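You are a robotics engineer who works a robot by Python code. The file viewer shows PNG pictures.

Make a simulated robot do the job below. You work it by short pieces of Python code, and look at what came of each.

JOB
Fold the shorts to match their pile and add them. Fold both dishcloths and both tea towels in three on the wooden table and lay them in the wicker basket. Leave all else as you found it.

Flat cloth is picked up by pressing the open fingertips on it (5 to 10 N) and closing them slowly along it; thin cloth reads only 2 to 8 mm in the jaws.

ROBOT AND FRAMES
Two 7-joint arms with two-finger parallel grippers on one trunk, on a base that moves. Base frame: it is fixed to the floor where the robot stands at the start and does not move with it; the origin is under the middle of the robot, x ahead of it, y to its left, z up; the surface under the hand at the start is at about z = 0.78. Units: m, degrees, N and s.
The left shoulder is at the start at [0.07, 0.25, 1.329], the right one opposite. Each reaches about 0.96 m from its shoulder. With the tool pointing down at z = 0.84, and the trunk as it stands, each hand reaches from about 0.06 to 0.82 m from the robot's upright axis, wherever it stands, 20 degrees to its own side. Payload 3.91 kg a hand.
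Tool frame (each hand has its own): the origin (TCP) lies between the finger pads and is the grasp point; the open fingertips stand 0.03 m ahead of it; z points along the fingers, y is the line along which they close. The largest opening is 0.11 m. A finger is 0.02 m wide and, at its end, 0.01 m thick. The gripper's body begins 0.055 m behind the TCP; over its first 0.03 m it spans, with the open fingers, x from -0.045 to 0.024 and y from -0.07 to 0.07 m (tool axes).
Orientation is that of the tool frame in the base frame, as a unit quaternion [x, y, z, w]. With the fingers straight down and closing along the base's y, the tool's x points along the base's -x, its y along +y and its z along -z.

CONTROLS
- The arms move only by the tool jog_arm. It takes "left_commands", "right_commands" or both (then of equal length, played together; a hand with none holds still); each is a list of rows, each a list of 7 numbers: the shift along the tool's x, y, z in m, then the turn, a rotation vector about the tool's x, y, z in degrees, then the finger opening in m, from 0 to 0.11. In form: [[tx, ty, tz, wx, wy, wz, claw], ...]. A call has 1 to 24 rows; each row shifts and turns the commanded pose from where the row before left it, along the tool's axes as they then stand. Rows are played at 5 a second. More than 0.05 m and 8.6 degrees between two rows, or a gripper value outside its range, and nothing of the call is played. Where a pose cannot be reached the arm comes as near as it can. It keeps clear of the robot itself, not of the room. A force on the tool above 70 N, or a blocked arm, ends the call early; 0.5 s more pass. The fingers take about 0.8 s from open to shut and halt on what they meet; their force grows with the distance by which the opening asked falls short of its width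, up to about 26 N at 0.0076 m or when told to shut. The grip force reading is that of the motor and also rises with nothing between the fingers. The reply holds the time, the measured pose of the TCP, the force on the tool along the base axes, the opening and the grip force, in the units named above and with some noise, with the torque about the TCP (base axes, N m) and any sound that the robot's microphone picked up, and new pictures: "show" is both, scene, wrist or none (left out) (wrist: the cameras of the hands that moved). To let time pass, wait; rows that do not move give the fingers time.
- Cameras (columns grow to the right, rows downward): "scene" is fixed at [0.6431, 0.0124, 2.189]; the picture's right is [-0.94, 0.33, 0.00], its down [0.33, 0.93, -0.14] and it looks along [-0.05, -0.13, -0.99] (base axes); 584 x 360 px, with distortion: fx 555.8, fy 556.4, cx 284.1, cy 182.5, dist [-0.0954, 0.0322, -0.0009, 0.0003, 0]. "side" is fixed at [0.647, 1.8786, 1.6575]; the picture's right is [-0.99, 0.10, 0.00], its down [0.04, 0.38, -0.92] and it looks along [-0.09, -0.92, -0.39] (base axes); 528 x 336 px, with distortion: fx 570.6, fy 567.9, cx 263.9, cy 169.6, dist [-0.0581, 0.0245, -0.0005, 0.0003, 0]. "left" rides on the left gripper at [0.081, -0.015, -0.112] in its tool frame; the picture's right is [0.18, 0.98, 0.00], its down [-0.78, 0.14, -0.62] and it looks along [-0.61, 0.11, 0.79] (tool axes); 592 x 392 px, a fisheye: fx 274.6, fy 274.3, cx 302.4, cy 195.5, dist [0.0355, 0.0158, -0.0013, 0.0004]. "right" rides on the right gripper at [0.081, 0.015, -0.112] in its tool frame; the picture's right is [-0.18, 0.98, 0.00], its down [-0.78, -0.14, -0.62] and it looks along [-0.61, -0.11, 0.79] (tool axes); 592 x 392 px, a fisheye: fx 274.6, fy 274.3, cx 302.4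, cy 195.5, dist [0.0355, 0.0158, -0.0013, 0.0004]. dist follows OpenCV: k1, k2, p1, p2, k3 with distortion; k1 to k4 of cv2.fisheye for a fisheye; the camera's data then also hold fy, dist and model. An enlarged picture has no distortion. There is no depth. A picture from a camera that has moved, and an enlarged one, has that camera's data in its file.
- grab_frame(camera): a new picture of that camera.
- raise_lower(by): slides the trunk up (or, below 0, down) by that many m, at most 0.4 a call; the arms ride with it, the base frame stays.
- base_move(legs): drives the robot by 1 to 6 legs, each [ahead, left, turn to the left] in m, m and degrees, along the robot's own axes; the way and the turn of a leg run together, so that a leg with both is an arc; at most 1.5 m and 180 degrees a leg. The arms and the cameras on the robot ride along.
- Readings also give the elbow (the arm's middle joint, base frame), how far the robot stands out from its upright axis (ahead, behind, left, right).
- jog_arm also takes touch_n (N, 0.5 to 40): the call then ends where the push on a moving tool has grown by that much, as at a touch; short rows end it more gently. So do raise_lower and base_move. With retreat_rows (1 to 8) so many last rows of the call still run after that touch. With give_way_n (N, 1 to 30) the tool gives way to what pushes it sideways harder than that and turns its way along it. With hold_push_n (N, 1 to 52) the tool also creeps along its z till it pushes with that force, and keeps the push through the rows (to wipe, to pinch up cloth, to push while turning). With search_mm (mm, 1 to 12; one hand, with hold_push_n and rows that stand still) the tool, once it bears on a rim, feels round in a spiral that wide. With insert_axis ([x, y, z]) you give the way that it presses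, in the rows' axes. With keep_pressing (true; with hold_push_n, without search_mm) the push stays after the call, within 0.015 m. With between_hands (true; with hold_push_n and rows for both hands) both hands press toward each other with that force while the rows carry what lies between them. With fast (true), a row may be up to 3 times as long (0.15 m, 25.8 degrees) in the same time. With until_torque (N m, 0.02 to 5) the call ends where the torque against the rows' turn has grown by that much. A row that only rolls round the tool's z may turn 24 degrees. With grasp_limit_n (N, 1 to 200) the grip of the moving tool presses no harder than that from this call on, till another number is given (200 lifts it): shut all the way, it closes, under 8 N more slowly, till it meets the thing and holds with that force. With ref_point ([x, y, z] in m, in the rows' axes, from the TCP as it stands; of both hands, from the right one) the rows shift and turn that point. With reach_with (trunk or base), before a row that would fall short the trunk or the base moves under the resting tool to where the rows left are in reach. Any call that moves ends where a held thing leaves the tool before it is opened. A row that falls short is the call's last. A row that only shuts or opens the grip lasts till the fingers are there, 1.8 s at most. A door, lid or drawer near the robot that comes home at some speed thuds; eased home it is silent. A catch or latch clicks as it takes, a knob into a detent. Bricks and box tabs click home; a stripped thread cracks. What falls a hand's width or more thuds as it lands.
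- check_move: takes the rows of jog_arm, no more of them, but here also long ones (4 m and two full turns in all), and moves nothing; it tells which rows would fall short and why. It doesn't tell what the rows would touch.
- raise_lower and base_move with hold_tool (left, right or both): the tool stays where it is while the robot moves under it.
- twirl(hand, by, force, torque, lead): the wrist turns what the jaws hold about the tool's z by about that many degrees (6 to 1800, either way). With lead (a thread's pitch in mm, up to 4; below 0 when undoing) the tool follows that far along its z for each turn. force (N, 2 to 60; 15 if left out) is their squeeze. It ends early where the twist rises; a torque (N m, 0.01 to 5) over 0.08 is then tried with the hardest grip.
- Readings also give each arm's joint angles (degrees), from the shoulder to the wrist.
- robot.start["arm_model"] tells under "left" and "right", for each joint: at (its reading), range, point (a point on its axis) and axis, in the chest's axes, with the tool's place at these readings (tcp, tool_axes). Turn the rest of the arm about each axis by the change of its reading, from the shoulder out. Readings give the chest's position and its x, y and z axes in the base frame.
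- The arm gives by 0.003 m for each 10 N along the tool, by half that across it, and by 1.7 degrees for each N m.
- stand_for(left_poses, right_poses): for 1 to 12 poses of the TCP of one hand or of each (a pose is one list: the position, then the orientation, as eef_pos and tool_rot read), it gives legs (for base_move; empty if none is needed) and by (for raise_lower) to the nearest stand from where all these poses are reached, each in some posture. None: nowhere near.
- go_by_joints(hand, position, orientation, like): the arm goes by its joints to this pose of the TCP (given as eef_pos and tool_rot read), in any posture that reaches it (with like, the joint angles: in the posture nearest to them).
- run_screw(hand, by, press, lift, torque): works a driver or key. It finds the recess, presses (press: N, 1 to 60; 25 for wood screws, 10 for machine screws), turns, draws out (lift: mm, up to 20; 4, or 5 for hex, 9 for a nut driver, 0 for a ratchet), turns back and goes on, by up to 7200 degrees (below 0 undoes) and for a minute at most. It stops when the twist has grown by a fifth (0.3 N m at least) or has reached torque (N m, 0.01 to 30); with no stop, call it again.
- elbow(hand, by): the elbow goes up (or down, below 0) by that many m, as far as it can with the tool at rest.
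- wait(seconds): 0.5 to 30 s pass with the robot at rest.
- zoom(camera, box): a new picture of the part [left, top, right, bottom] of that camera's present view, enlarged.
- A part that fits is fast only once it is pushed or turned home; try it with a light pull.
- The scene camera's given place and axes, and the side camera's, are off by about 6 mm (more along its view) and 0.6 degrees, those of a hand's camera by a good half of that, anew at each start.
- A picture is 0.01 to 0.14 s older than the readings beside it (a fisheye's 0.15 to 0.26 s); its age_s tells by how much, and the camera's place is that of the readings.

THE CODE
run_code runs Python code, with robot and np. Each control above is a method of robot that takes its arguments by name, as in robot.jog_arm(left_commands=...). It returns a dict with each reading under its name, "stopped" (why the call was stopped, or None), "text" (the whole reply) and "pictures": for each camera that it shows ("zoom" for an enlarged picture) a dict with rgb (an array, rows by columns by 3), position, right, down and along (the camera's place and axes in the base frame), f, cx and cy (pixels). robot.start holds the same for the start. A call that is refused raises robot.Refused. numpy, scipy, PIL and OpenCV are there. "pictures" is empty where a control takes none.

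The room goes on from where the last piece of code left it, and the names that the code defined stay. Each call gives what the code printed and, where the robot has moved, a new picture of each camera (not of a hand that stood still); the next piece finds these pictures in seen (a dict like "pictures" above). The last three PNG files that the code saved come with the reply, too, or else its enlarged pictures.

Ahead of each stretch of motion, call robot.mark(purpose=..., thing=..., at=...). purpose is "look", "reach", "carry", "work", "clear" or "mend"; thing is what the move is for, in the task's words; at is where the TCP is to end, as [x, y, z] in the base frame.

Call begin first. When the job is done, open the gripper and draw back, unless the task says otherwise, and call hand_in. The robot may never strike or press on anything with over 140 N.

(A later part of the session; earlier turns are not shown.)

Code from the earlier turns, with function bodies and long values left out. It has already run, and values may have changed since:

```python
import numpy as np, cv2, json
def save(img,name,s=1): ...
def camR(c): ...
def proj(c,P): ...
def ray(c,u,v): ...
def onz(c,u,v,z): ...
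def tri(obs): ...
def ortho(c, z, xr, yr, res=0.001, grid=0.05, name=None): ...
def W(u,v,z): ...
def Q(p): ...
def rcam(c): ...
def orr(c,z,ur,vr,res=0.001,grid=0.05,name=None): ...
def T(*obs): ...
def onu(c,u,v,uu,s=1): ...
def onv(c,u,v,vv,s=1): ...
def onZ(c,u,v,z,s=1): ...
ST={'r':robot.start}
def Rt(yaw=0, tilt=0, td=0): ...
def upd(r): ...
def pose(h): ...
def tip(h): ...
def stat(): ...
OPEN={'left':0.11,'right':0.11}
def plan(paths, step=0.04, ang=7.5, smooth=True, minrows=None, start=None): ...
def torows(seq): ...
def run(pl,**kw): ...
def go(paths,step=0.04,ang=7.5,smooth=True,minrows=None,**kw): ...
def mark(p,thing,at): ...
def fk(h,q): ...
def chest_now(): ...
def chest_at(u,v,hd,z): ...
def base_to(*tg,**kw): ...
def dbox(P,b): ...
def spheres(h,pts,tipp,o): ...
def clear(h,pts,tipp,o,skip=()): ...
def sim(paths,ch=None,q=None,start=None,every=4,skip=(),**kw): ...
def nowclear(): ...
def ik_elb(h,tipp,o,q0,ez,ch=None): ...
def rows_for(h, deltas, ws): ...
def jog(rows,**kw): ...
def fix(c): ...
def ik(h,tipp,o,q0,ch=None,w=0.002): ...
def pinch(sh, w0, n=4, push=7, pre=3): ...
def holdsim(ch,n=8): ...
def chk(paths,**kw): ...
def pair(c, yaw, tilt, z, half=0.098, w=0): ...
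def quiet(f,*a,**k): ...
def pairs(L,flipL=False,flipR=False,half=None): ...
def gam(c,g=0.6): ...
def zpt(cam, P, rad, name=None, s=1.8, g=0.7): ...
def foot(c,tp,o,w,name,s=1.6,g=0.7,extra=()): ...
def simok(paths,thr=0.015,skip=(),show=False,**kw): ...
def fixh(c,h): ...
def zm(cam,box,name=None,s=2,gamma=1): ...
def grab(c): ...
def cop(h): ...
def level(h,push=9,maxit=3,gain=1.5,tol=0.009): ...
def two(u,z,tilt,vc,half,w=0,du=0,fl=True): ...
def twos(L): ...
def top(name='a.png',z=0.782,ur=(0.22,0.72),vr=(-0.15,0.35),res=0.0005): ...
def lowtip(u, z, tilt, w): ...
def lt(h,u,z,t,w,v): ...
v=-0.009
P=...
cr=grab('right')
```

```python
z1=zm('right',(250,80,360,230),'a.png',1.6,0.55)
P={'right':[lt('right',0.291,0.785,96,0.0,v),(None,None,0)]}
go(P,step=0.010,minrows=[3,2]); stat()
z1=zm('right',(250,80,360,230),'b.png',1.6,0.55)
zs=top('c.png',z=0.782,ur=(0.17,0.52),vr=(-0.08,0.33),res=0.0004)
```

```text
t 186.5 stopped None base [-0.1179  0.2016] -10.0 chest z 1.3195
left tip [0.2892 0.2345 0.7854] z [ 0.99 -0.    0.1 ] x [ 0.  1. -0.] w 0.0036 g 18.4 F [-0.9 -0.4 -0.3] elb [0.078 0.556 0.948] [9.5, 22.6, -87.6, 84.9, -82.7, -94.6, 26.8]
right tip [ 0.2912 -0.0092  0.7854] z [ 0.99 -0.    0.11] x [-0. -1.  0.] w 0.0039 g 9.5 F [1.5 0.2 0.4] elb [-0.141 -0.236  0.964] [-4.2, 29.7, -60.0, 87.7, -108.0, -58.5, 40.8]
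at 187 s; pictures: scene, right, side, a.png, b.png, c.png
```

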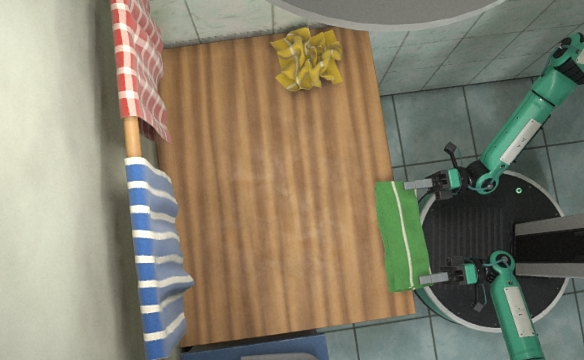

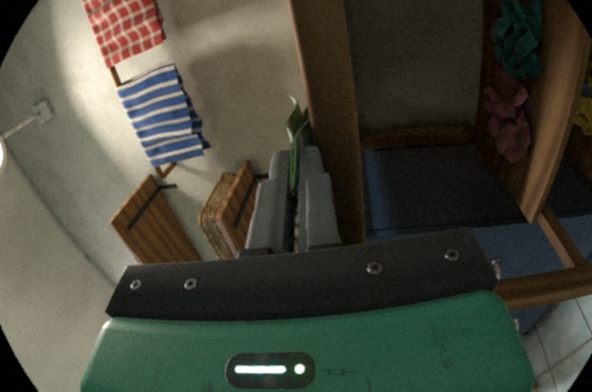

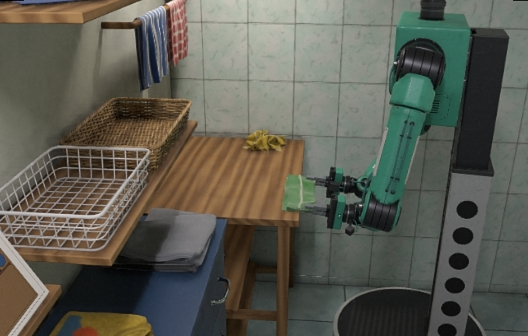

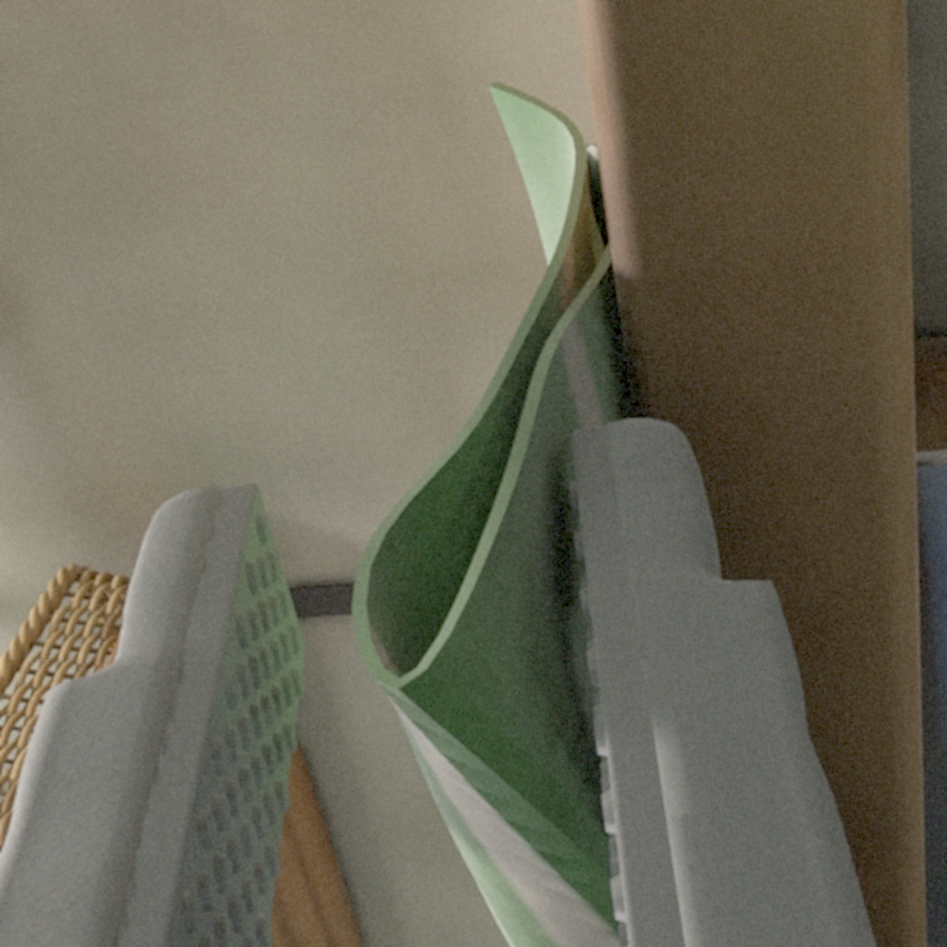

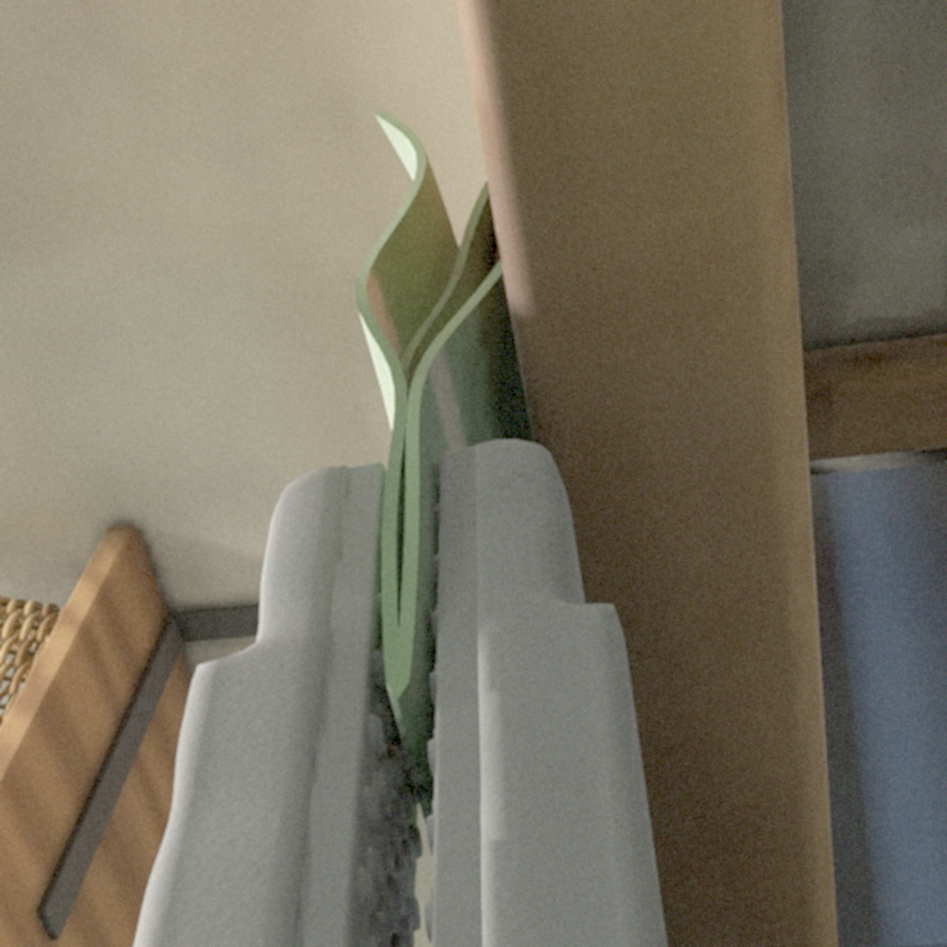

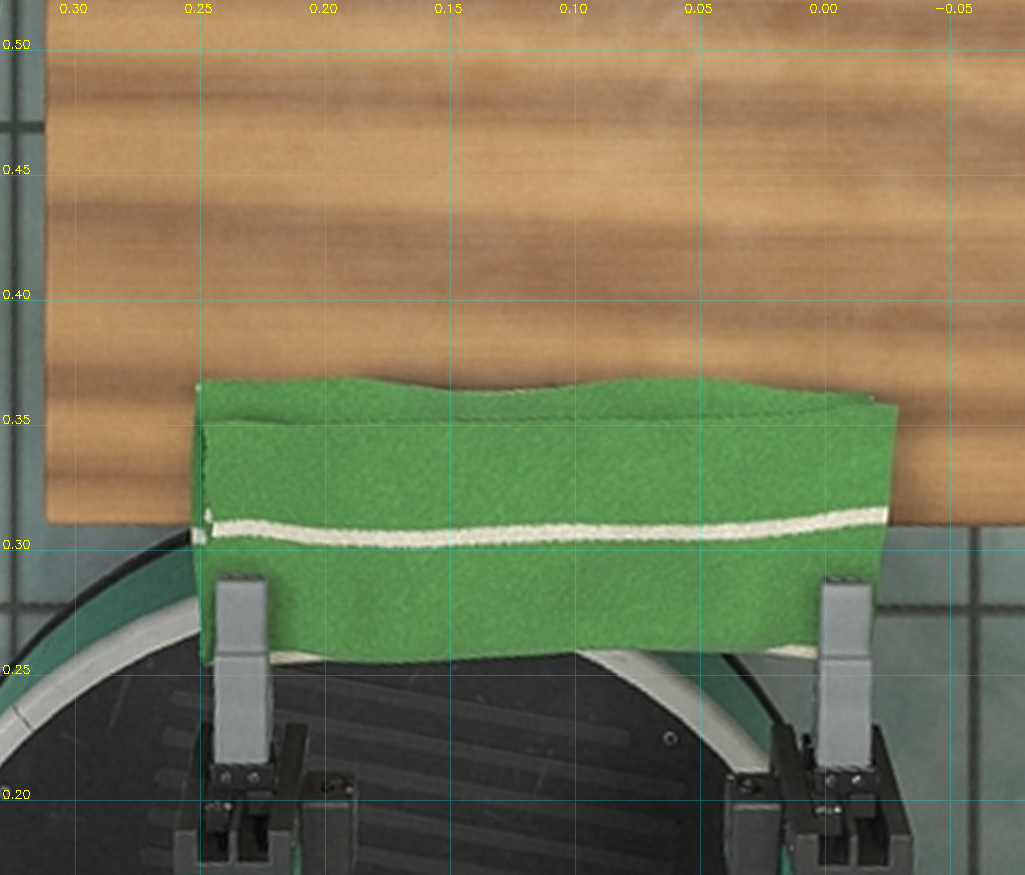

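```python
print(ST['r']['trunk travel left (down, up)'], OPEN)
vcG=(tip('left')[1]+tip('right')[1])/2; hfG=(tip('left')[1]-tip('right')[1])/2; print(vcG,hfG)
for (bu,bv,hd) in [(0.10,0.64,-10),(0.16,0.64,-10)]:
    dz=0.17; d=np.array([bu+0.1179,bv-0.2016,dz]); ch=chest_at(bu,bv,hd,1.3195+dz)
    st={h:(tip(h)+d,pose(h)[1],0) for h in ('left','right')}
    vb=0.55
    L=[(0.50,1.15,88,vb,hfG,0),(0.54,1.30,78,vb,hfG,0),(0.70,1.31,62,vb,hfG,0),(0.825,1.24,48,vb,hfG,0),(0.815,1.175,38,vb,hfG,0),(0.79,1.143,25,vb,hfG,0),(0.76,1.2,20,vb,hfG,0),(0.72,1.2,25,vb,hfG,0),(0.69,1.143,12,vb,hfG,0)]
    print(bu); sim(twos(L),ch=ch,start=st,every=3,skip=('baskets',))
```

```text
[-0.754, 0.186] {'left': 0.0, 'right': 0.0}
0.11268683283544045 0.12186107899751608
0.1
l 0 [0.51 0.67 0.96] e0.000 elb [0.3  0.99 1.12] [  9  22 -88  85 -83 -95  27] (0.148, 'cab', 'body')
l 3 [0.5  0.67 1.07] e0.000 elb [0.31 1.04 1.14] [ 10  29 -87 111 -79 -95   7] (0.205, 'shelf', 'body')
l 6 [0.5  0.67 1.19] e0.000 elb [0.33 1.03 1.14] [ 12  29 -83 132 -71 -98 -14] (0.206, 'shelf', 'body')
l 9 [0.54 0.67 1.3 ] e0.006 elb [0.36 0.97 1.13] [  19   20  -69  144  -55 -105  -36] (0.189, 'shelf', 'elbow')
l 12 [0.63 0.67 1.31] e0.000 elb [0.4  0.94 1.14] [  23   17  -49  139  -31 -103  -43] (0.121, 'upshelf', 'body')
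l 15 [0.74 0.67 1.3 ] e0.000 elb [0.44 0.92 1.16] [  31   14  -35  124  -12 -100  -49] (0.065, 'upshelf', 'wrist')
l 18 [0.82 0.67 1.24] e0.000 elb [0.46 0.9  1.18] [ 35  12 -30 105  -3 -92 -51] (0.077, 'upshelf', 'wrist')
l 21 [0.8  0.67 1.15] e0.000 elb [0.45 0.89 1.17] [ 32  10 -28  98   5 -97 -53] (0.068, 'shelf', 'body')
l 24 [0.76 0.67 1.2 ] e0.000 elb [0.47 0.88 1.18] [  36    8  -25  102   12 -115  -53] (0.057, 'upshelf', 'wrist')
l 27 [0.69 0.67 1.14] e0.000 elb [0.47 0.95 1.19] [  35   19  -38  107   29 -114  -36] (0.09, 'shelf', 'body')
left worst (0.052, 'upshelf', 'wrist', 16)
r 0 [0.51 0.43 0.96] e0.000 elb [0.08 0.2  1.14] [  -5   30  -60   88 -108  -59   41] (0.124, 'table', 'cam')
r 3 [0.5  0.43 1.07] e0.000 elb [0.04 0.16 1.17] [-10  38 -54 115 -90 -51  17] (0.205, 'shelf', 'body')
r 6 [0.5  0.43 1.19] e0.000 elb [0.06 0.13 1.18] [ -7  42 -53 137 -61 -55 -12] (0.206, 'shelf', 'body')
r 9 [0.54 0.43 1.3 ] e0.030 elb [0.1  0.26 1.11] [ -4  20 -33 144 -25 -60 -57] (0.197, 'upshelf', 'body')
r 12 [0.63 0.43 1.31] e0.000 elb [0.21 0.32 1.1 ] [ 11   8 -25 138  -8 -79 -72] (0.121, 'upshelf', 'body')
r 15 [0.74 0.43 1.3 ] e0.000 elb [0.32 0.33 1.14] [ 27   3 -22 119  -1 -85 -75] (0.065, 'upshelf', 'wrist')
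r 18 [0.82 0.43 1.24] e0.000 elb [0.37 0.34 1.17] [ 35   0 -21  96   3 -82 -76] (0.077, 'upshelf', 'wrist')
r 21 [0.8  0.43 1.15] e0.000 elb [0.37 0.35 1.17] [ 34   0 -21  88   6 -90 -77] (0.068, 'shelf', 'body')
r 24 [0.76 0.43 1.2 ] e0.000 elb [0.39 0.35 1.19] [  39   -1  -20   92    9 -109  -77] (0.057, 'upshelf', 'wrist')
r 27 [0.69 0.43 1.14] e0.000 elb [0.35 0.34 1.16] [  30    1  -21   98   10 -115  -75] (0.09, 'shelf', 'body')
right worst (0.052, 'upshelf', 'wrist', 16)
0.16
l 0 [0.57 0.67 0.96] e0.000 elb [0.36 0.99 1.12] [  9  22 -88  85 -83 -95  27] (0.11, 'cab', 'body')
l 3 [0.52 0.67 1.05] e0.000 elb [0.34 1.03 1.13] [  6  27 -89 107 -84 -98  10] (0.19, 'shelf', 'body')
l 6 [0.5  0.67 1.15] e0.000 elb [0.33 1.04 1.13] [  4  28 -87 126 -84 -99  -7] (0.206, 'shelf', 'body')
l 9 [0.53 0.67 1.28] e0.009 elb [0.34 0.97 1.11] [   5   18  -78  144  -75 -100  -36] (0.217, 'shelf', 'body')
l 12 [0.59 0.67 1.31] e0.020 elb [0.37 0.91 1.1 ] [  12   11  -61  144  -55 -103  -47] (0.146, 'upshelf', 'body')
l 15 [0.7  0.67 1.31] e0.000 elb [0.43 0.89 1.12] [  20    7  -39  138  -28 -104  -55] (0.086, 'upshelf', 'body')
l 18 [0.81 0.67 1.26] e0.000 elb [0.47 0.87 1.14] [ 25   5 -27 119 -14 -97 -59] (0.063, 'upshelf', 'wrist')
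l 21 [0.82 0.67 1.18] e0.000 elb [0.45 0.86 1.13] [ 23   4 -23 110  -8 -98 -59] (0.071, 'shelf', 'fore')
l 24 [0.78 0.67 1.17] e0.000 elb [0.46 0.84 1.14] [  25    1  -20  110   -2 -114  -61] (0.072, 'shelf', 'fore')
l 27 [0.7  0.67 1.18] e0.007 elb [0.35 0.7  1.14] [  13  -23   -9  120  -30 -115  -87] (0.078, 'upshelf', 'wrist')
l 28 [0.69 0.67 1.14] e0.009 elb [0.34 0.7  1.13] [  12  -23   -6  117  -28 -115  -87] (0.09, 'shelf', 'body')
left worst (0.052, 'upshelf', 'wrist', 17)
r 0 [0.57 0.43 0.96] e0.000 elb [0.14 0.2  1.14] [  -5   30  -60   88 -108  -59   41] (0.108, 'cab', 'body')
r 3 [0.52 0.43 1.05] e0.000 elb [0.08 0.16 1.18] [-14  39 -57 112 -98 -55  24] (0.19, 'shelf', 'body')
r 6 [0.5  0.43 1.15] e0.000 elb [0.06 0.13 1.2 ] [-18  45 -54 133 -82 -55   4] (0.206, 'shelf', 'body')
r 9 [0.53 0.43 1.28] e0.058 elb [0.04 0.25 1.14] [-22  25 -36 144 -51 -44 -38] (0.217, 'shelf', 'body')
r 12 [0.59 0.43 1.31] e0.049 elb [0.14 0.55 1.13] [ -16  -23  -14  144   -8  -59 -111] (0.146, 'upshelf', 'body')
r 15 [0.7  0.43 1.31] e0.000 elb [0.29 0.5  1.12] [   9  -19  -11  136  -11  -85 -102] (0.086, 'upshelf', 'body')
r 18 [0.81 0.43 1.26] e0.000 elb [0.38 0.44 1.14] [ 23 -13 -10 113  -8 -86 -93] (0.063, 'upshelf', 'wrist')
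r 21 [0.82 0.43 1.18] e0.000 elb [0.38 0.42 1.14] [ 24  -9 -12 103  -6 -90 -89] (0.078, 'shelf', 'body')
r 24 [0.78 0.43 1.17] e0.000 elb [0.4  0.41 1.15] [  28   -9  -12  101   -4 -108  -87] (0.089, 'upshelf', 'wrist')
r 27 [0.7  0.43 1.18] e0.002 elb [0.36 0.51 1.15] [  20  -23   -3  114  -22 -115 -105] (0.074, 'upshelf', 'wrist')
r 28 [0.69 0.43 1.14] e0.003 elb [0.35 0.51 1.15] [  18  -23   -2  110  -23 -115 -105] (0.09, 'shelf', 'body')
right worst (0.052, 'upshelf', 'wrist', 17)
at 187 s; pictures: none, as the robot has not moved
```

```python
for (bu,bv,hd) in [(-0.03,0.64,-10),(0.02,0.64,-10)]:
    dz=0.18; d=np.array([bu+0.1179,bv-0.2016,dz]); ch=chest_at(bu,bv,hd,1.3195+dz)
    st={h:(tip(h)+d,pose(h)[1],0) for h in ('left','right')}
    vb=0.55
    L=[(0.46,1.15,88,vb,hfG,0),(0.53,1.28,80,vb,hfG,0),(0.68,1.30,66,vb,hfG,0),(0.825,1.23,50,vb,hfG,0),(0.815,1.175,38,vb,hfG,0),(0.79,1.143,25,vb,hfG,0),(0.76,1.2,25,vb,hfG,0),(0.72,1.2,25,vb,hfG,0),(0.69,1.143,12,vb,hfG,0)]
    print(bu); sim(twos(L),ch=ch,start=st,every=3,skip=('baskets',))
```

```text
-0.03
l 0 [0.38 0.67 0.97] e0.000 elb [0.17 0.99 1.13] [  9  22 -88  85 -83 -95  27] (0.252, 'handles', 'body')
l 3 [0.42 0.67 1.06] e0.000 elb [0.2  1.03 1.15] [ 13  28 -85 104 -76 -92  13] (0.291, 'cab', 'body')
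l 6 [0.46 0.67 1.15] e0.000 elb [0.23 1.04 1.17] [ 19  31 -79 119 -64 -90  -1] (0.246, 'shelf', 'body')
l 9 [0.51 0.67 1.26] e0.000 elb [0.29 1.03 1.19] [ 28  31 -69 131 -44 -94 -18] (0.221, 'shelf', 'body')
l 12 [0.6  0.67 1.29] e0.000 elb [0.34 1.01 1.22] [ 37  29 -57 125 -20 -92 -24] (0.154, 'upshelf', 'body')
l 15 [0.72 0.67 1.3 ] e0.000 elb [0.38 0.99 1.26] [ 46  26 -50 107  -2 -84 -31] (0.1, 'upshelf', 'wrist')
l 18 [0.82 0.67 1.25] e0.000 elb [0.41 0.95 1.28] [ 52  21 -48  84   9 -74 -38] (0.082, 'upshelf', 'wrist')
l 21 [0.82 0.67 1.18] e0.000 elb [0.42 0.92 1.28] [ 53  18 -47  73  19 -76 -44] (0.078, 'shelf', 'body')
l 24 [0.78 0.67 1.17] e0.000 elb [0.42 0.92 1.28] [ 54  17 -45  73  28 -88 -47] (0.093, 'upshelf', 'wrist')
l 27 [0.7  0.67 1.18] e0.000 elb [0.41 0.94 1.27] [  50   19  -43   86   33 -100  -42] (0.072, 'upshelf', 'wrist')
l 28 [0.69 0.67 1.14] e0.000 elb [0.4  0.93 1.26] [  49   18  -44   81   35 -100  -43] (0.09, 'shelf', 'body')
left worst (0.065, 'upshelf', 'wrist', 25)
r 0 [0.38 0.43 0.97] e0.000 elb [-0.05  0.2   1.15] [  -5   30  -60   88 -108  -59   41] (0.143, 'table', 'body')
r 3 [0.42 0.43 1.06] e0.000 elb [-0.05  0.18  1.16] [ -5  34 -54 106 -91 -48  21] (0.223, 'table', 'body')
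r 6 [0.46 0.43 1.15] e0.000 elb [-0.02  0.16  1.17] [  1  35 -51 120 -63 -47  -4] (0.246, 'shelf', 'body')
r 9 [0.51 0.43 1.26] e0.000 elb [0.08 0.14 1.19] [ 18  36 -51 130 -30 -61 -27] (0.221, 'shelf', 'body')
r 12 [0.6  0.43 1.29] e0.000 elb [0.18 0.16 1.22] [ 35  30 -49 120  -7 -67 -37] (0.154, 'upshelf', 'body')
r 15 [0.72 0.43 1.3 ] e0.000 elb [0.26 0.2  1.26] [ 49  22 -49  99  10 -66 -45] (0.1, 'upshelf', 'wrist')
r 18 [0.82 0.43 1.25] e0.000 elb [0.32 0.25 1.3 ] [ 57  12 -50  71  19 -59 -55] (0.082, 'upshelf', 'wrist')
r 21 [0.82 0.43 1.18] e0.000 elb [0.34 0.29 1.31] [ 60   7 -50  56  29 -64 -62] (0.078, 'shelf', 'body')
r 24 [0.78 0.43 1.17] e0.000 elb [0.35 0.29 1.32] [ 61   7 -49  56  35 -77 -65] (0.093, 'upshelf', 'wrist')
r 27 [0.7  0.43 1.18] e0.000 elb [0.32 0.25 1.3 ] [ 57  13 -49  74  38 -91 -59] (0.072, 'upshelf', 'wrist')
r 28 [0.69 0.43 1.14] e0.000 elb [0.32 0.26 1.29] [ 56  11 -49  68  40 -92 -61] (0.09, 'shelf', 'body')
right worst (0.065, 'upshelf', 'wrist', 25)
0.02
l 0 [0.43 0.67 0.97] e0.000 elb [0.22 0.99 1.13] [  9  22 -88  85 -83 -95  27] (0.215, 'handles', 'body')
l 3 [0.44 0.67 1.08] e0.000 elb [0.24 1.03 1.15] [ 12  29 -85 109 -77 -94   9] (0.263, 'shelf', 'body')
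l 6 [0.47 0.67 1.19] e0.000 elb [0.27 1.04 1.16] [ 17  31 -80 128 -65 -95  -9] (0.236, 'shelf', 'body')
l 9 [0.53 0.67 1.28] e0.000 elb [0.33 1.01 1.18] [ 26  28 -68 136 -44 -98 -24] (0.213, 'shelf', 'body')
l 12 [0.64 0.67 1.3 ] e0.000 elb [0.38 1.   1.21] [ 35  27 -53 127 -18 -94 -29] (0.127, 'upshelf', 'body')
l 15 [0.75 0.67 1.28] e0.000 elb [0.42 0.97 1.24] [ 43  24 -45 108  -2 -86 -35] (0.078, 'upshelf', 'wrist')
l 18 [0.82 0.67 1.23] e0.000 elb [0.44 0.95 1.25] [ 47  20 -44  90   7 -79 -40] (0.093, 'upshelf', 'wrist')
l 21 [0.8  0.67 1.15] e0.000 elb [0.44 0.93 1.24] [ 46  17 -42  82  19 -86 -45] (0.069, 'shelf', 'body')
l 24 [0.76 0.67 1.2 ] e0.000 elb [0.45 0.93 1.25] [ 48  18 -40  89  25 -99 -44] (0.065, 'upshelf', 'wrist')
l 27 [0.69 0.67 1.14] e0.000 elb [0.42 0.94 1.23] [  42   18  -40   92   32 -105  -41] (0.09, 'shelf', 'body')
left worst (0.065, 'upshelf', 'wrist', 24)
r 0 [0.43 0.43 0.97] e0.000 elb [0.   0.2  1.15] [  -5   30  -60   88 -108  -59   41] (0.136, 'table', 'cam')
r 3 [0.44 0.43 1.08] e0.000 elb [-0.02  0.17  1.17] [ -8  36 -54 112 -88 -49  17] (0.245, 'table', 'body')
r 6 [0.47 0.43 1.19] e0.000 elb [0.02 0.14 1.18] [ -1  39 -52 130 -57 -53 -11] (0.237, 'shelf', 'body')
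r 9 [0.53 0.43 1.28] e0.000 elb [0.12 0.14 1.19] [ 17  37 -50 136 -27 -66 -31] (0.213, 'shelf', 'body')
r 12 [0.64 0.43 1.3 ] e0.000 elb [0.23 0.16 1.22] [ 35  29 -47 122  -2 -71 -40] (0.127, 'upshelf', 'body')
r 15 [0.75 0.43 1.28] e0.000 elb [0.31 0.2  1.25] [ 47  21 -47 100  11 -69 -48] (0.078, 'upshelf', 'wrist')
r 18 [0.82 0.43 1.23] e0.000 elb [0.35 0.24 1.28] [ 53  14 -48  78  19 -65 -54] (0.093, 'upshelf', 'wrist')
r 21 [0.8  0.43 1.15] e0.000 elb [0.36 0.26 1.28] [ 54  11 -49  68  29 -74 -61] (0.069, 'shelf', 'body')
r 24 [0.76 0.43 1.2 ] e0.000 elb [0.36 0.25 1.29] [ 55  13 -47  77  34 -88 -59] (0.065, 'upshelf', 'wrist')
r 27 [0.69 0.43 1.14] e0.000 elb [0.34 0.24 1.26] [ 51  15 -48  81  39 -97 -57] (0.09, 'shelf', 'body')
right worst (0.065, 'upshelf', 'wrist', 24)
at 187 s; pictures: none, as the robot has not moved
```

```python
def fishray(h,tp,o,px,py):
    K=np.array([[274.6,0,302.4],[0,274.3,195.5],[0,0,1]]); D=np.array([0.0355,0.0158,-0.0013,0.0004])
    n=cv2.fisheye.undistortPoints(np.array([[[px,py]]],float),K,D)[0,0]
    s=1 if h=='left' else -1
    rt=np.array([0.18*s,0.98,0]); dn=np.array([-0.78,0.14*s,-0.62]); al=np.array([-0.61,0.11*s,0.79])
    d=o.apply(n[0]*rt+n[1]*dn+al); p=np.array(tp)+o.apply([0.081,-0.015*s,-0.142])
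    return p,d
for px in [(935,360),(900,470),(890,515),(895,330),(960,120)]:
    p,d=fishray('right',(0.3972,-0.0164,0.83),Rt(90,-5),px[0]/1.8,px[1]/1.8); print(px,np.round(p-d*p[2]/d[2],2))
c=rcam(grab('side')); print(proj(c,[(0,0.64,0),(0,0.93,0),(0,0.5,0.3),(0.3,0.64,0.3)]))
```

```text
(935, 360) [-0.86  1.01  0.  ]
(900, 470) [-0.94  1.66  0.  ]
(890, 515) [-1.04  2.08  0.  ]
(895, 330) [-0.61  0.83  0.  ]
(960, 120) [-0.69  0.18 -0.  ]
[[384.822  481.2183]
 [394.6094 570.3885]
 [388.916  381.1368]
 [295.4757 407.4911]]
at 187 s; pictures: none, as the robot has not moved
```

```python
mark('carry','green dishcloth',(0.50,0.67,1.285))
r=upd(robot.raise_lower(by=0.18)); print(r['stopped'])
cs=zpt('side',(0.31,0.22,0.93),0.10,'a.png',s=1.8,g=0.7); stat()
```

```text
None
t 189.2 stopped None base [-0.1179  0.2016] -10.0 chest z 1.4991
left tip [0.2891 0.2343 0.965 ] z [ 0.99 -0.    0.1 ] x [ 0.  1. -0.] w 0.0036 g 19.9 F [-1.2 -0.7 -0.4] elb [0.077 0.556 1.128] [9.3, 22.5, -87.3, 84.8, -82.9, -94.4, 26.7]
right tip [ 0.2915 -0.0092  0.965 ] z [ 0.99 -0.    0.11] x [-0. -1.  0.] w 0.0039 g 9.7 F [1.  0.4 0.2] elb [-0.14  -0.236  1.144] [-4.2, 29.7, -60.1, 87.8, -107.8, -58.4, 40.8]
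at 189 s; pictures: scene, right, left, side, a.png
```

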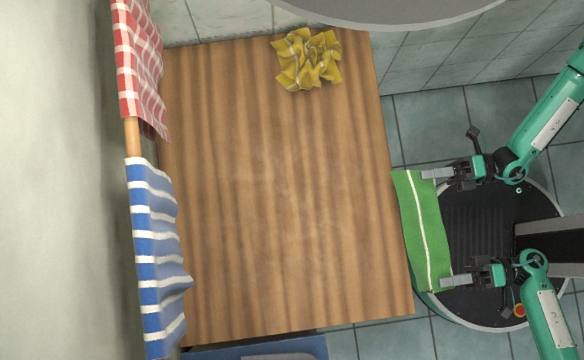

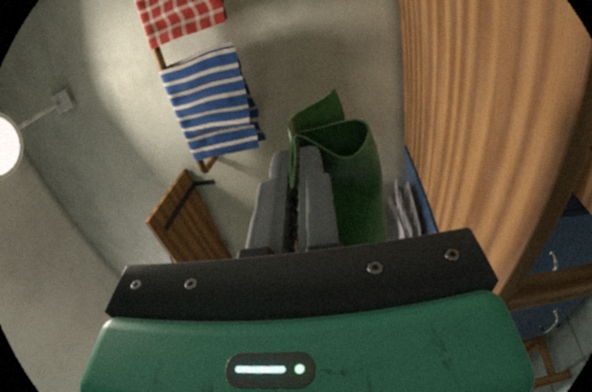

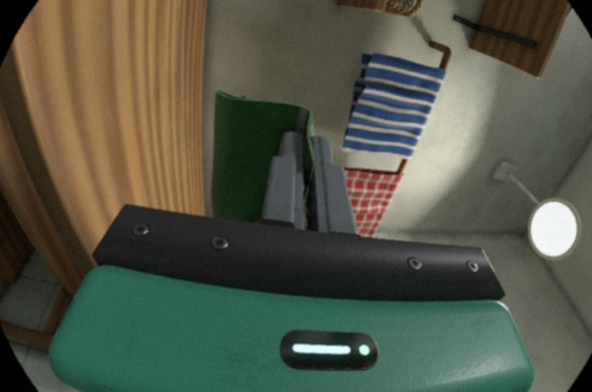

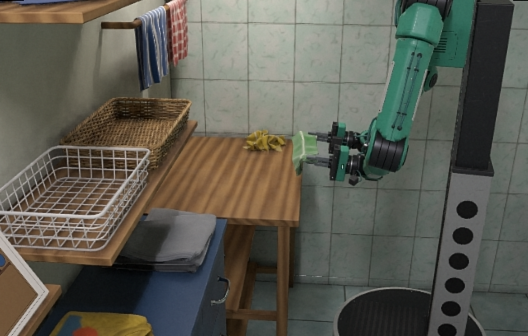

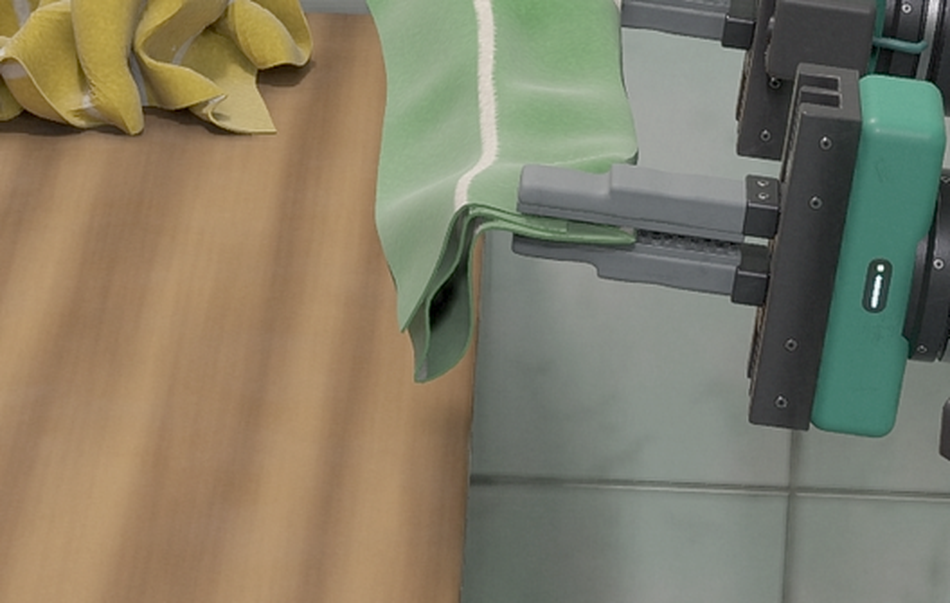

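```python
base_to((-0.01,0.64,-10)); stat()
vb=0.555
L=[(0.46,1.15,90,vb,hfG,0),(0.53,1.275,80,vb,hfG,0),(0.63,1.30,68,vb,hfG,0)]
if simok(twos(L)):
    go(twos(L)); stat()
cl=grab('left'); cr=grab('right')
save(255*(cl['rgb']/255.)**0.7,'b.png',1.8); save(255*(cr['rgb']/255.)**0.7,'c.png',1.8)
cs=zpt('side',(0.72,0.55,1.2),0.24,'a.png',s=1.8,g=0.7)
```

```text
[[0.030140511781593955, 0.4505079802665554, 0.0]] None
t 192.4 stopped None base [-0.0095  0.6442] -10.1 chest z 1.4991
left tip [0.3994 0.6742 0.9659] z [ 0.99 -0.01  0.1 ] x [ 0.01  1.   -0.  ] w 0.0036 g 19.2 F [-1.1 -0.5 -0.4] elb [0.189 0.999 1.128] [9.3, 22.6, -87.3, 84.9, -82.9, -94.5, 26.6]
right tip [0.3997 0.4308 0.9651] z [ 0.99 -0.01  0.11] x [-0.01 -1.    0.  ] w 0.0039 g 10.7 F [1.2 0.1 0.3] elb [-0.034  0.208  1.144] [-4.2, 29.7, -60.1, 87.8, -107.7, -58.4, 40.7]
left worst (0.119, 'baskets', 'body', 12) | right worst (0.119, 'baskets', 'body', 12)
t 195.9 stopped None base [-0.0094  0.6444] -10.1 chest z 1.4997
left tip [0.632  0.679  1.2991] z [ 0.93 -0.01 -0.37] x [ 0.01  1.   -0.  ] w 0.0036 g 19.5 F [-1.2 -1.1 -0.3] elb [0.36  1.007 1.22 ] [37.2, 27.8, -51.8, 124.9, -13.8, -93.0, -28.9]
right tip [0.6317 0.4352 1.2996] z [ 0.93  0.   -0.37] x [ 0. -1.  0.] w 0.0039 g 10.3 F [ 1.   0.2 -0.4] elb [0.21  0.185 1.213] [36.2, 26.1, -45.7, 118.9, -0.6, -71.7, -43.4]
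at 196 s; pictures: scene, right, left, side, b.png, c.png, a.png
```

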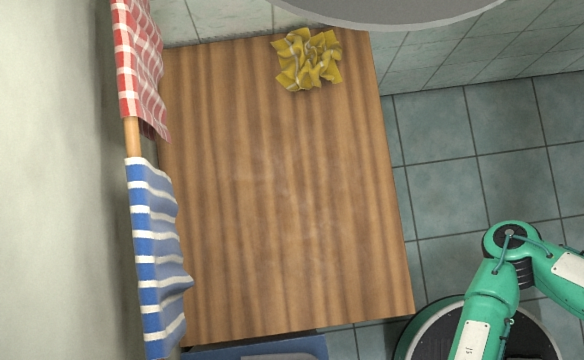

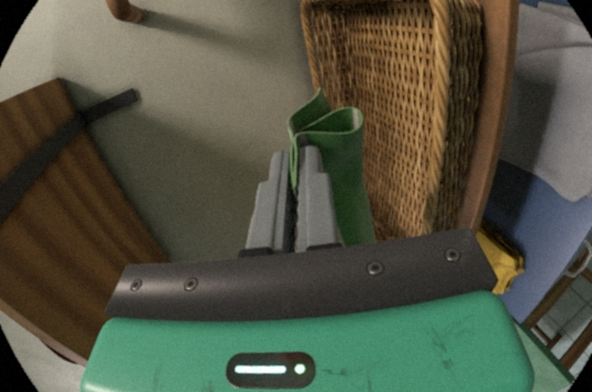

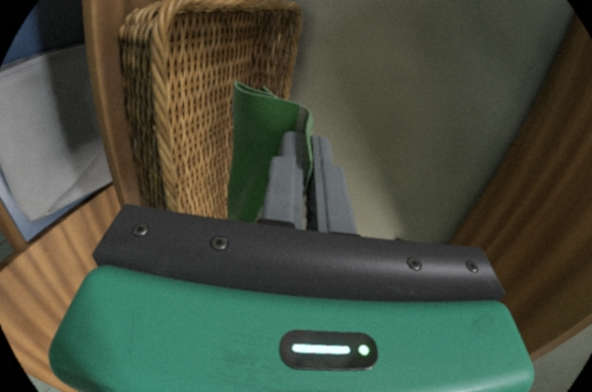

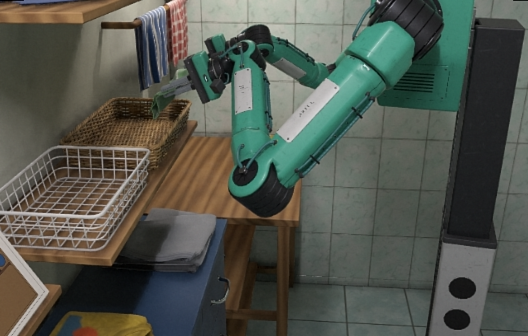

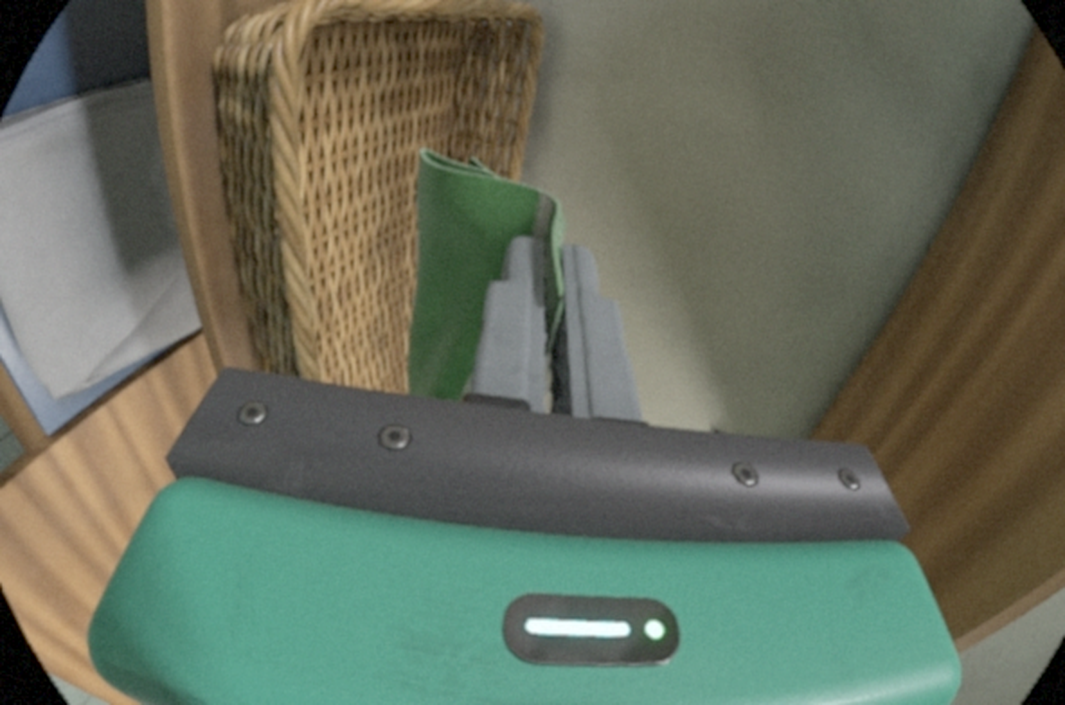

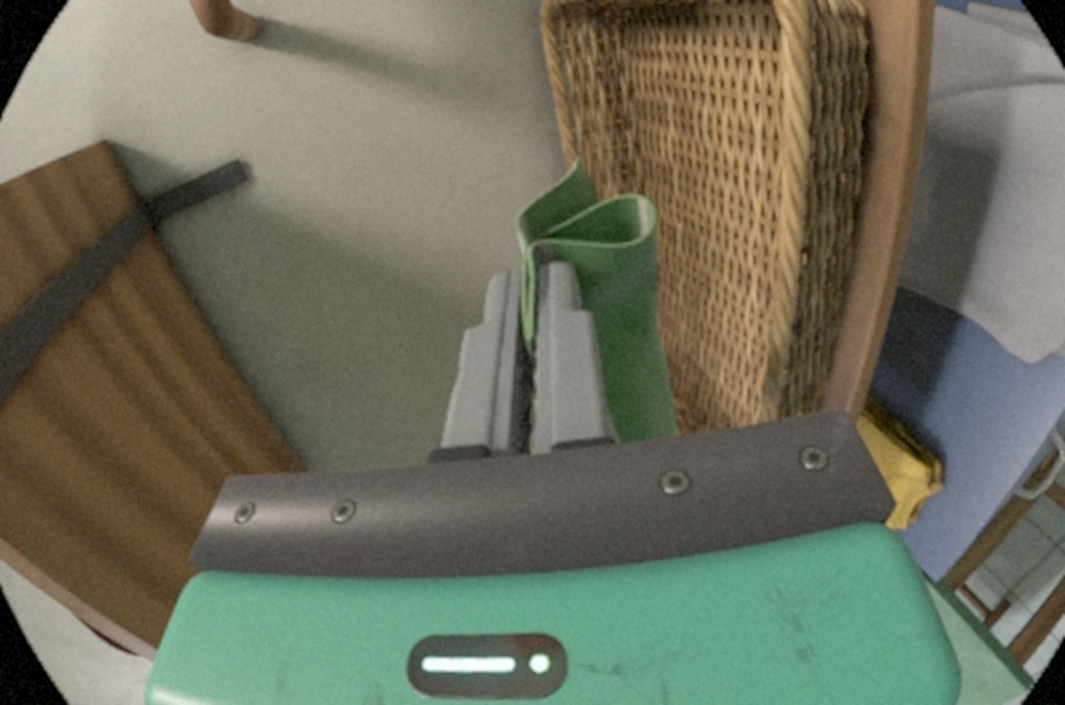

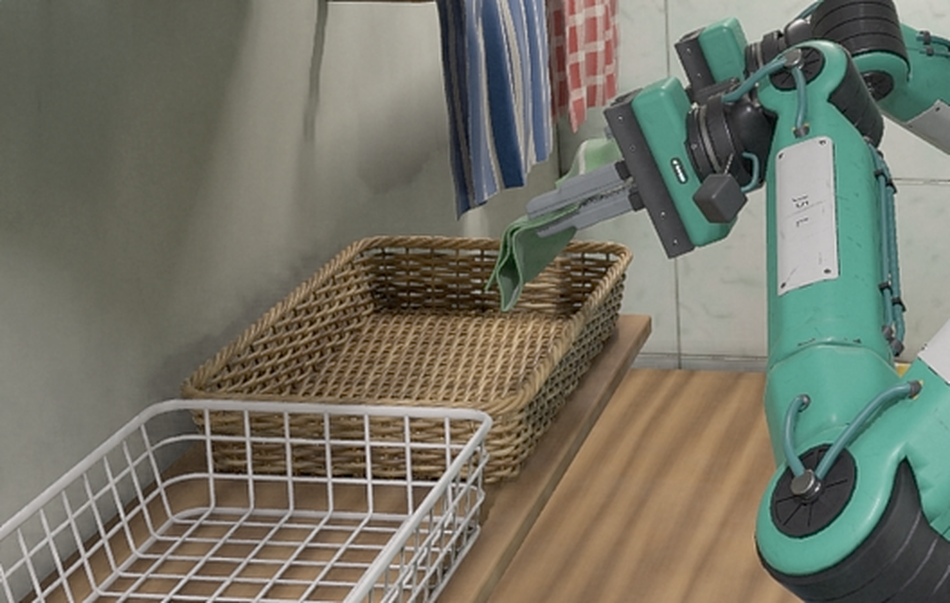

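```python
print('far-left rim',T((cl,536,14,1.8),(cs,188,386,1.8)))
print('near-left rim',T((cl,302,10,1.8),(cs,515,403,1.8)))
print('far-right rim',T((cr,549,8,1.8),(cs,362,242,1.8)))
print('near-right rim',T((cr,792,3,1.8),(cs,626,250,1.8)))
print('floor far-right',T((cr,630,36,1.8),(cs,373,312,1.8)))
for z in (1.128,1.19):
    a=orr(cl,z,(0.58,0.93),(0.5,0.8),res=0.0005,name='a.png' if z<1.15 else 'x.png')
b=orr(cr,1.128,(0.58,0.93),(0.32,0.62),res=0.0005,name='b.png')
b=orr(cs,1.128,(0.58,0.93),(0.32,0.8),res=0.0006,name='c.png')
print([onZ(cl,*p,1.19,1.8) for p in [(285,100),(295,250),(310,370),(530,100),(520,170),(420,10)]])
print([onZ(cr,*p,1.19,1.8) for p in [(795,100),(785,280),(768,400),(555,70),(570,150),(660,0)]])
```

```text
far-left rim (array([0.8666, 0.7546, 1.1904]), array([0.0093, 0.0093]))
near-left rim (array([0.6354, 0.7499, 1.1902]), array([0.0042, 0.0042]))
far-right rim (array([0.8874, 0.343 , 1.1813]), array([0.0064, 0.0064]))
near-right rim (array([0.6419, 0.3537, 1.1852]), array([0.0063, 0.0063]))
floor far-right (array([0.8703, 0.3749, 1.1252]), array([0.0081, 0.0081]))
[array([0.622 , 0.7175, 1.19  ]), array([0.6227, 0.6538, 1.19  ]), array([0.6223, 0.5862, 1.19  ]), array([0.8618, 0.6893, 1.19  ]), array([0.8663, 0.629 , 1.19  ]), array([0.7042, 0.7508, 1.19  ])]
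[array([0.6284, 0.3894, 1.19  ]), array([0.6282, 0.4679, 1.19  ]), array([0.6287, 0.5422, 1.19  ]), array([0.8597, 0.3914, 1.19  ]), array([0.8573, 0.4559, 1.19  ]), array([0.712 , 0.3501, 1.19  ])]
at 196 s; pictures: x.png, b.png, c.png
```

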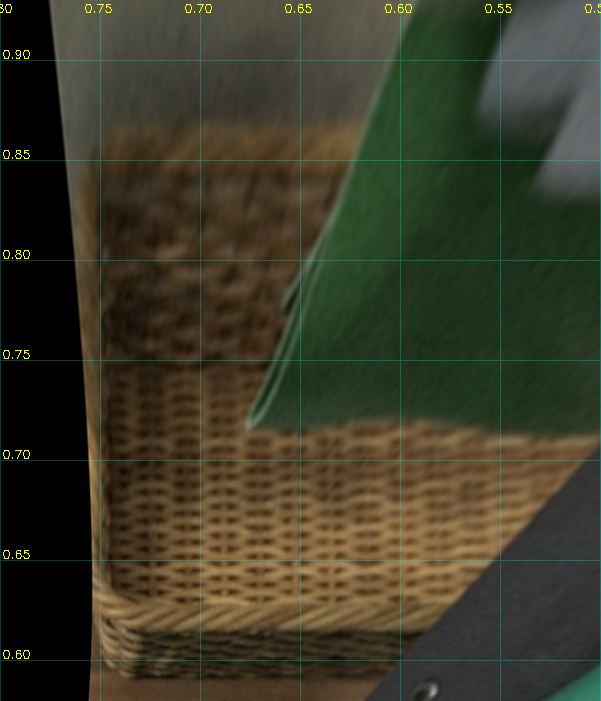

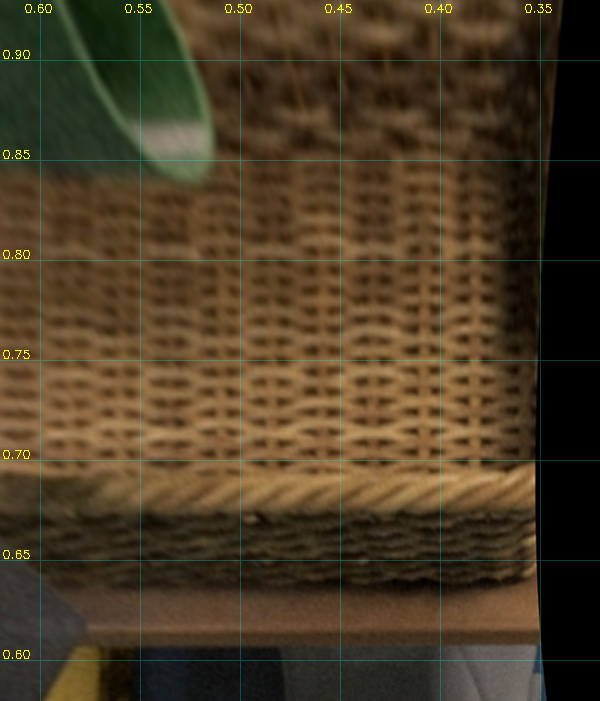

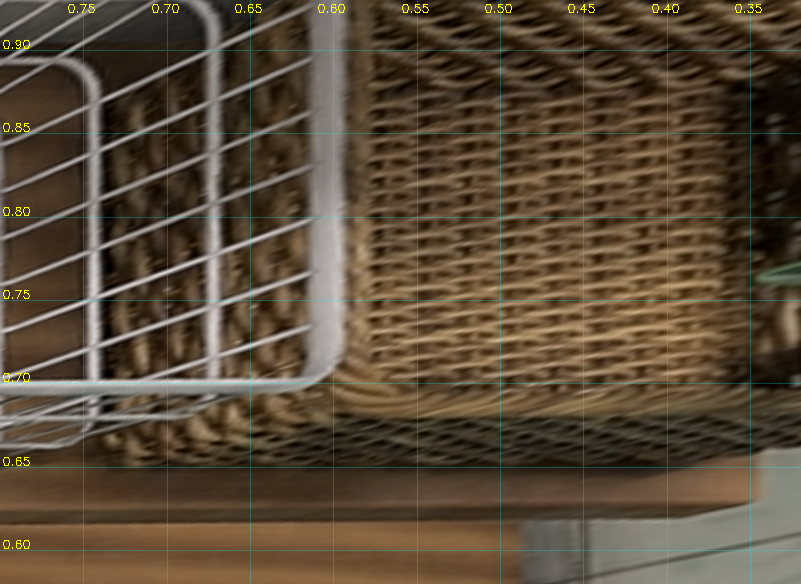

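```python
vb=0.551
L=[(0.74,1.29,58,vb,hfG,0),(0.818,1.24,50,vb,hfG,0),(0.824,1.203,48,vb,hfG,0)]
if simok(twos(L),skip=('baskets',),step=0.03):
    mark('carry','green dishcloth',(0.757,0.673,1.167)); go(twos(L),step=[0.035,0.03,0.015]); stat()
cl=grab('left'); cr=grab('right')
save(255*(cl['rgb']/255.)**0.7,'b.png',1.8); save(255*(cr['rgb']/255.)**0.7,'c.png',1.8)
cs=zpt('side',(0.78,0.55,1.18),0.18,'a.png',s=1.8,g=0.7)
```

```text
left worst (0.063, 'upshelf', 'wrist', 5) | right worst (0.063, 'upshelf', 'wrist', 5)
t 199.7 stopped None base [-0.0094  0.6444] -10.1 chest z 1.4993
left tip [0.8214 0.6734 1.2034] z [ 0.74  0.   -0.67] x [-0.  1.  0.] w 0.0036 g 19.4 F [-1.2 -0.8 -0.2] elb [0.417 0.943 1.258] [48.7, 19.5, -45.3, 83.3, 9.1, -75.7, -39.5]
right tip [0.8226 0.4293 1.204 ] z [ 0.74 -0.   -0.67] x [-0. -1.  0.] w 0.0039 g 9.6 F [ 0.7 -0.1  0.1] elb [0.329 0.268 1.28 ] [54.4, 10.7, -47.3, 69.4, 19.7, -62.0, -58.0]
at 200 s; pictures: scene, right, left, side, b.png, c.png, a.png
```

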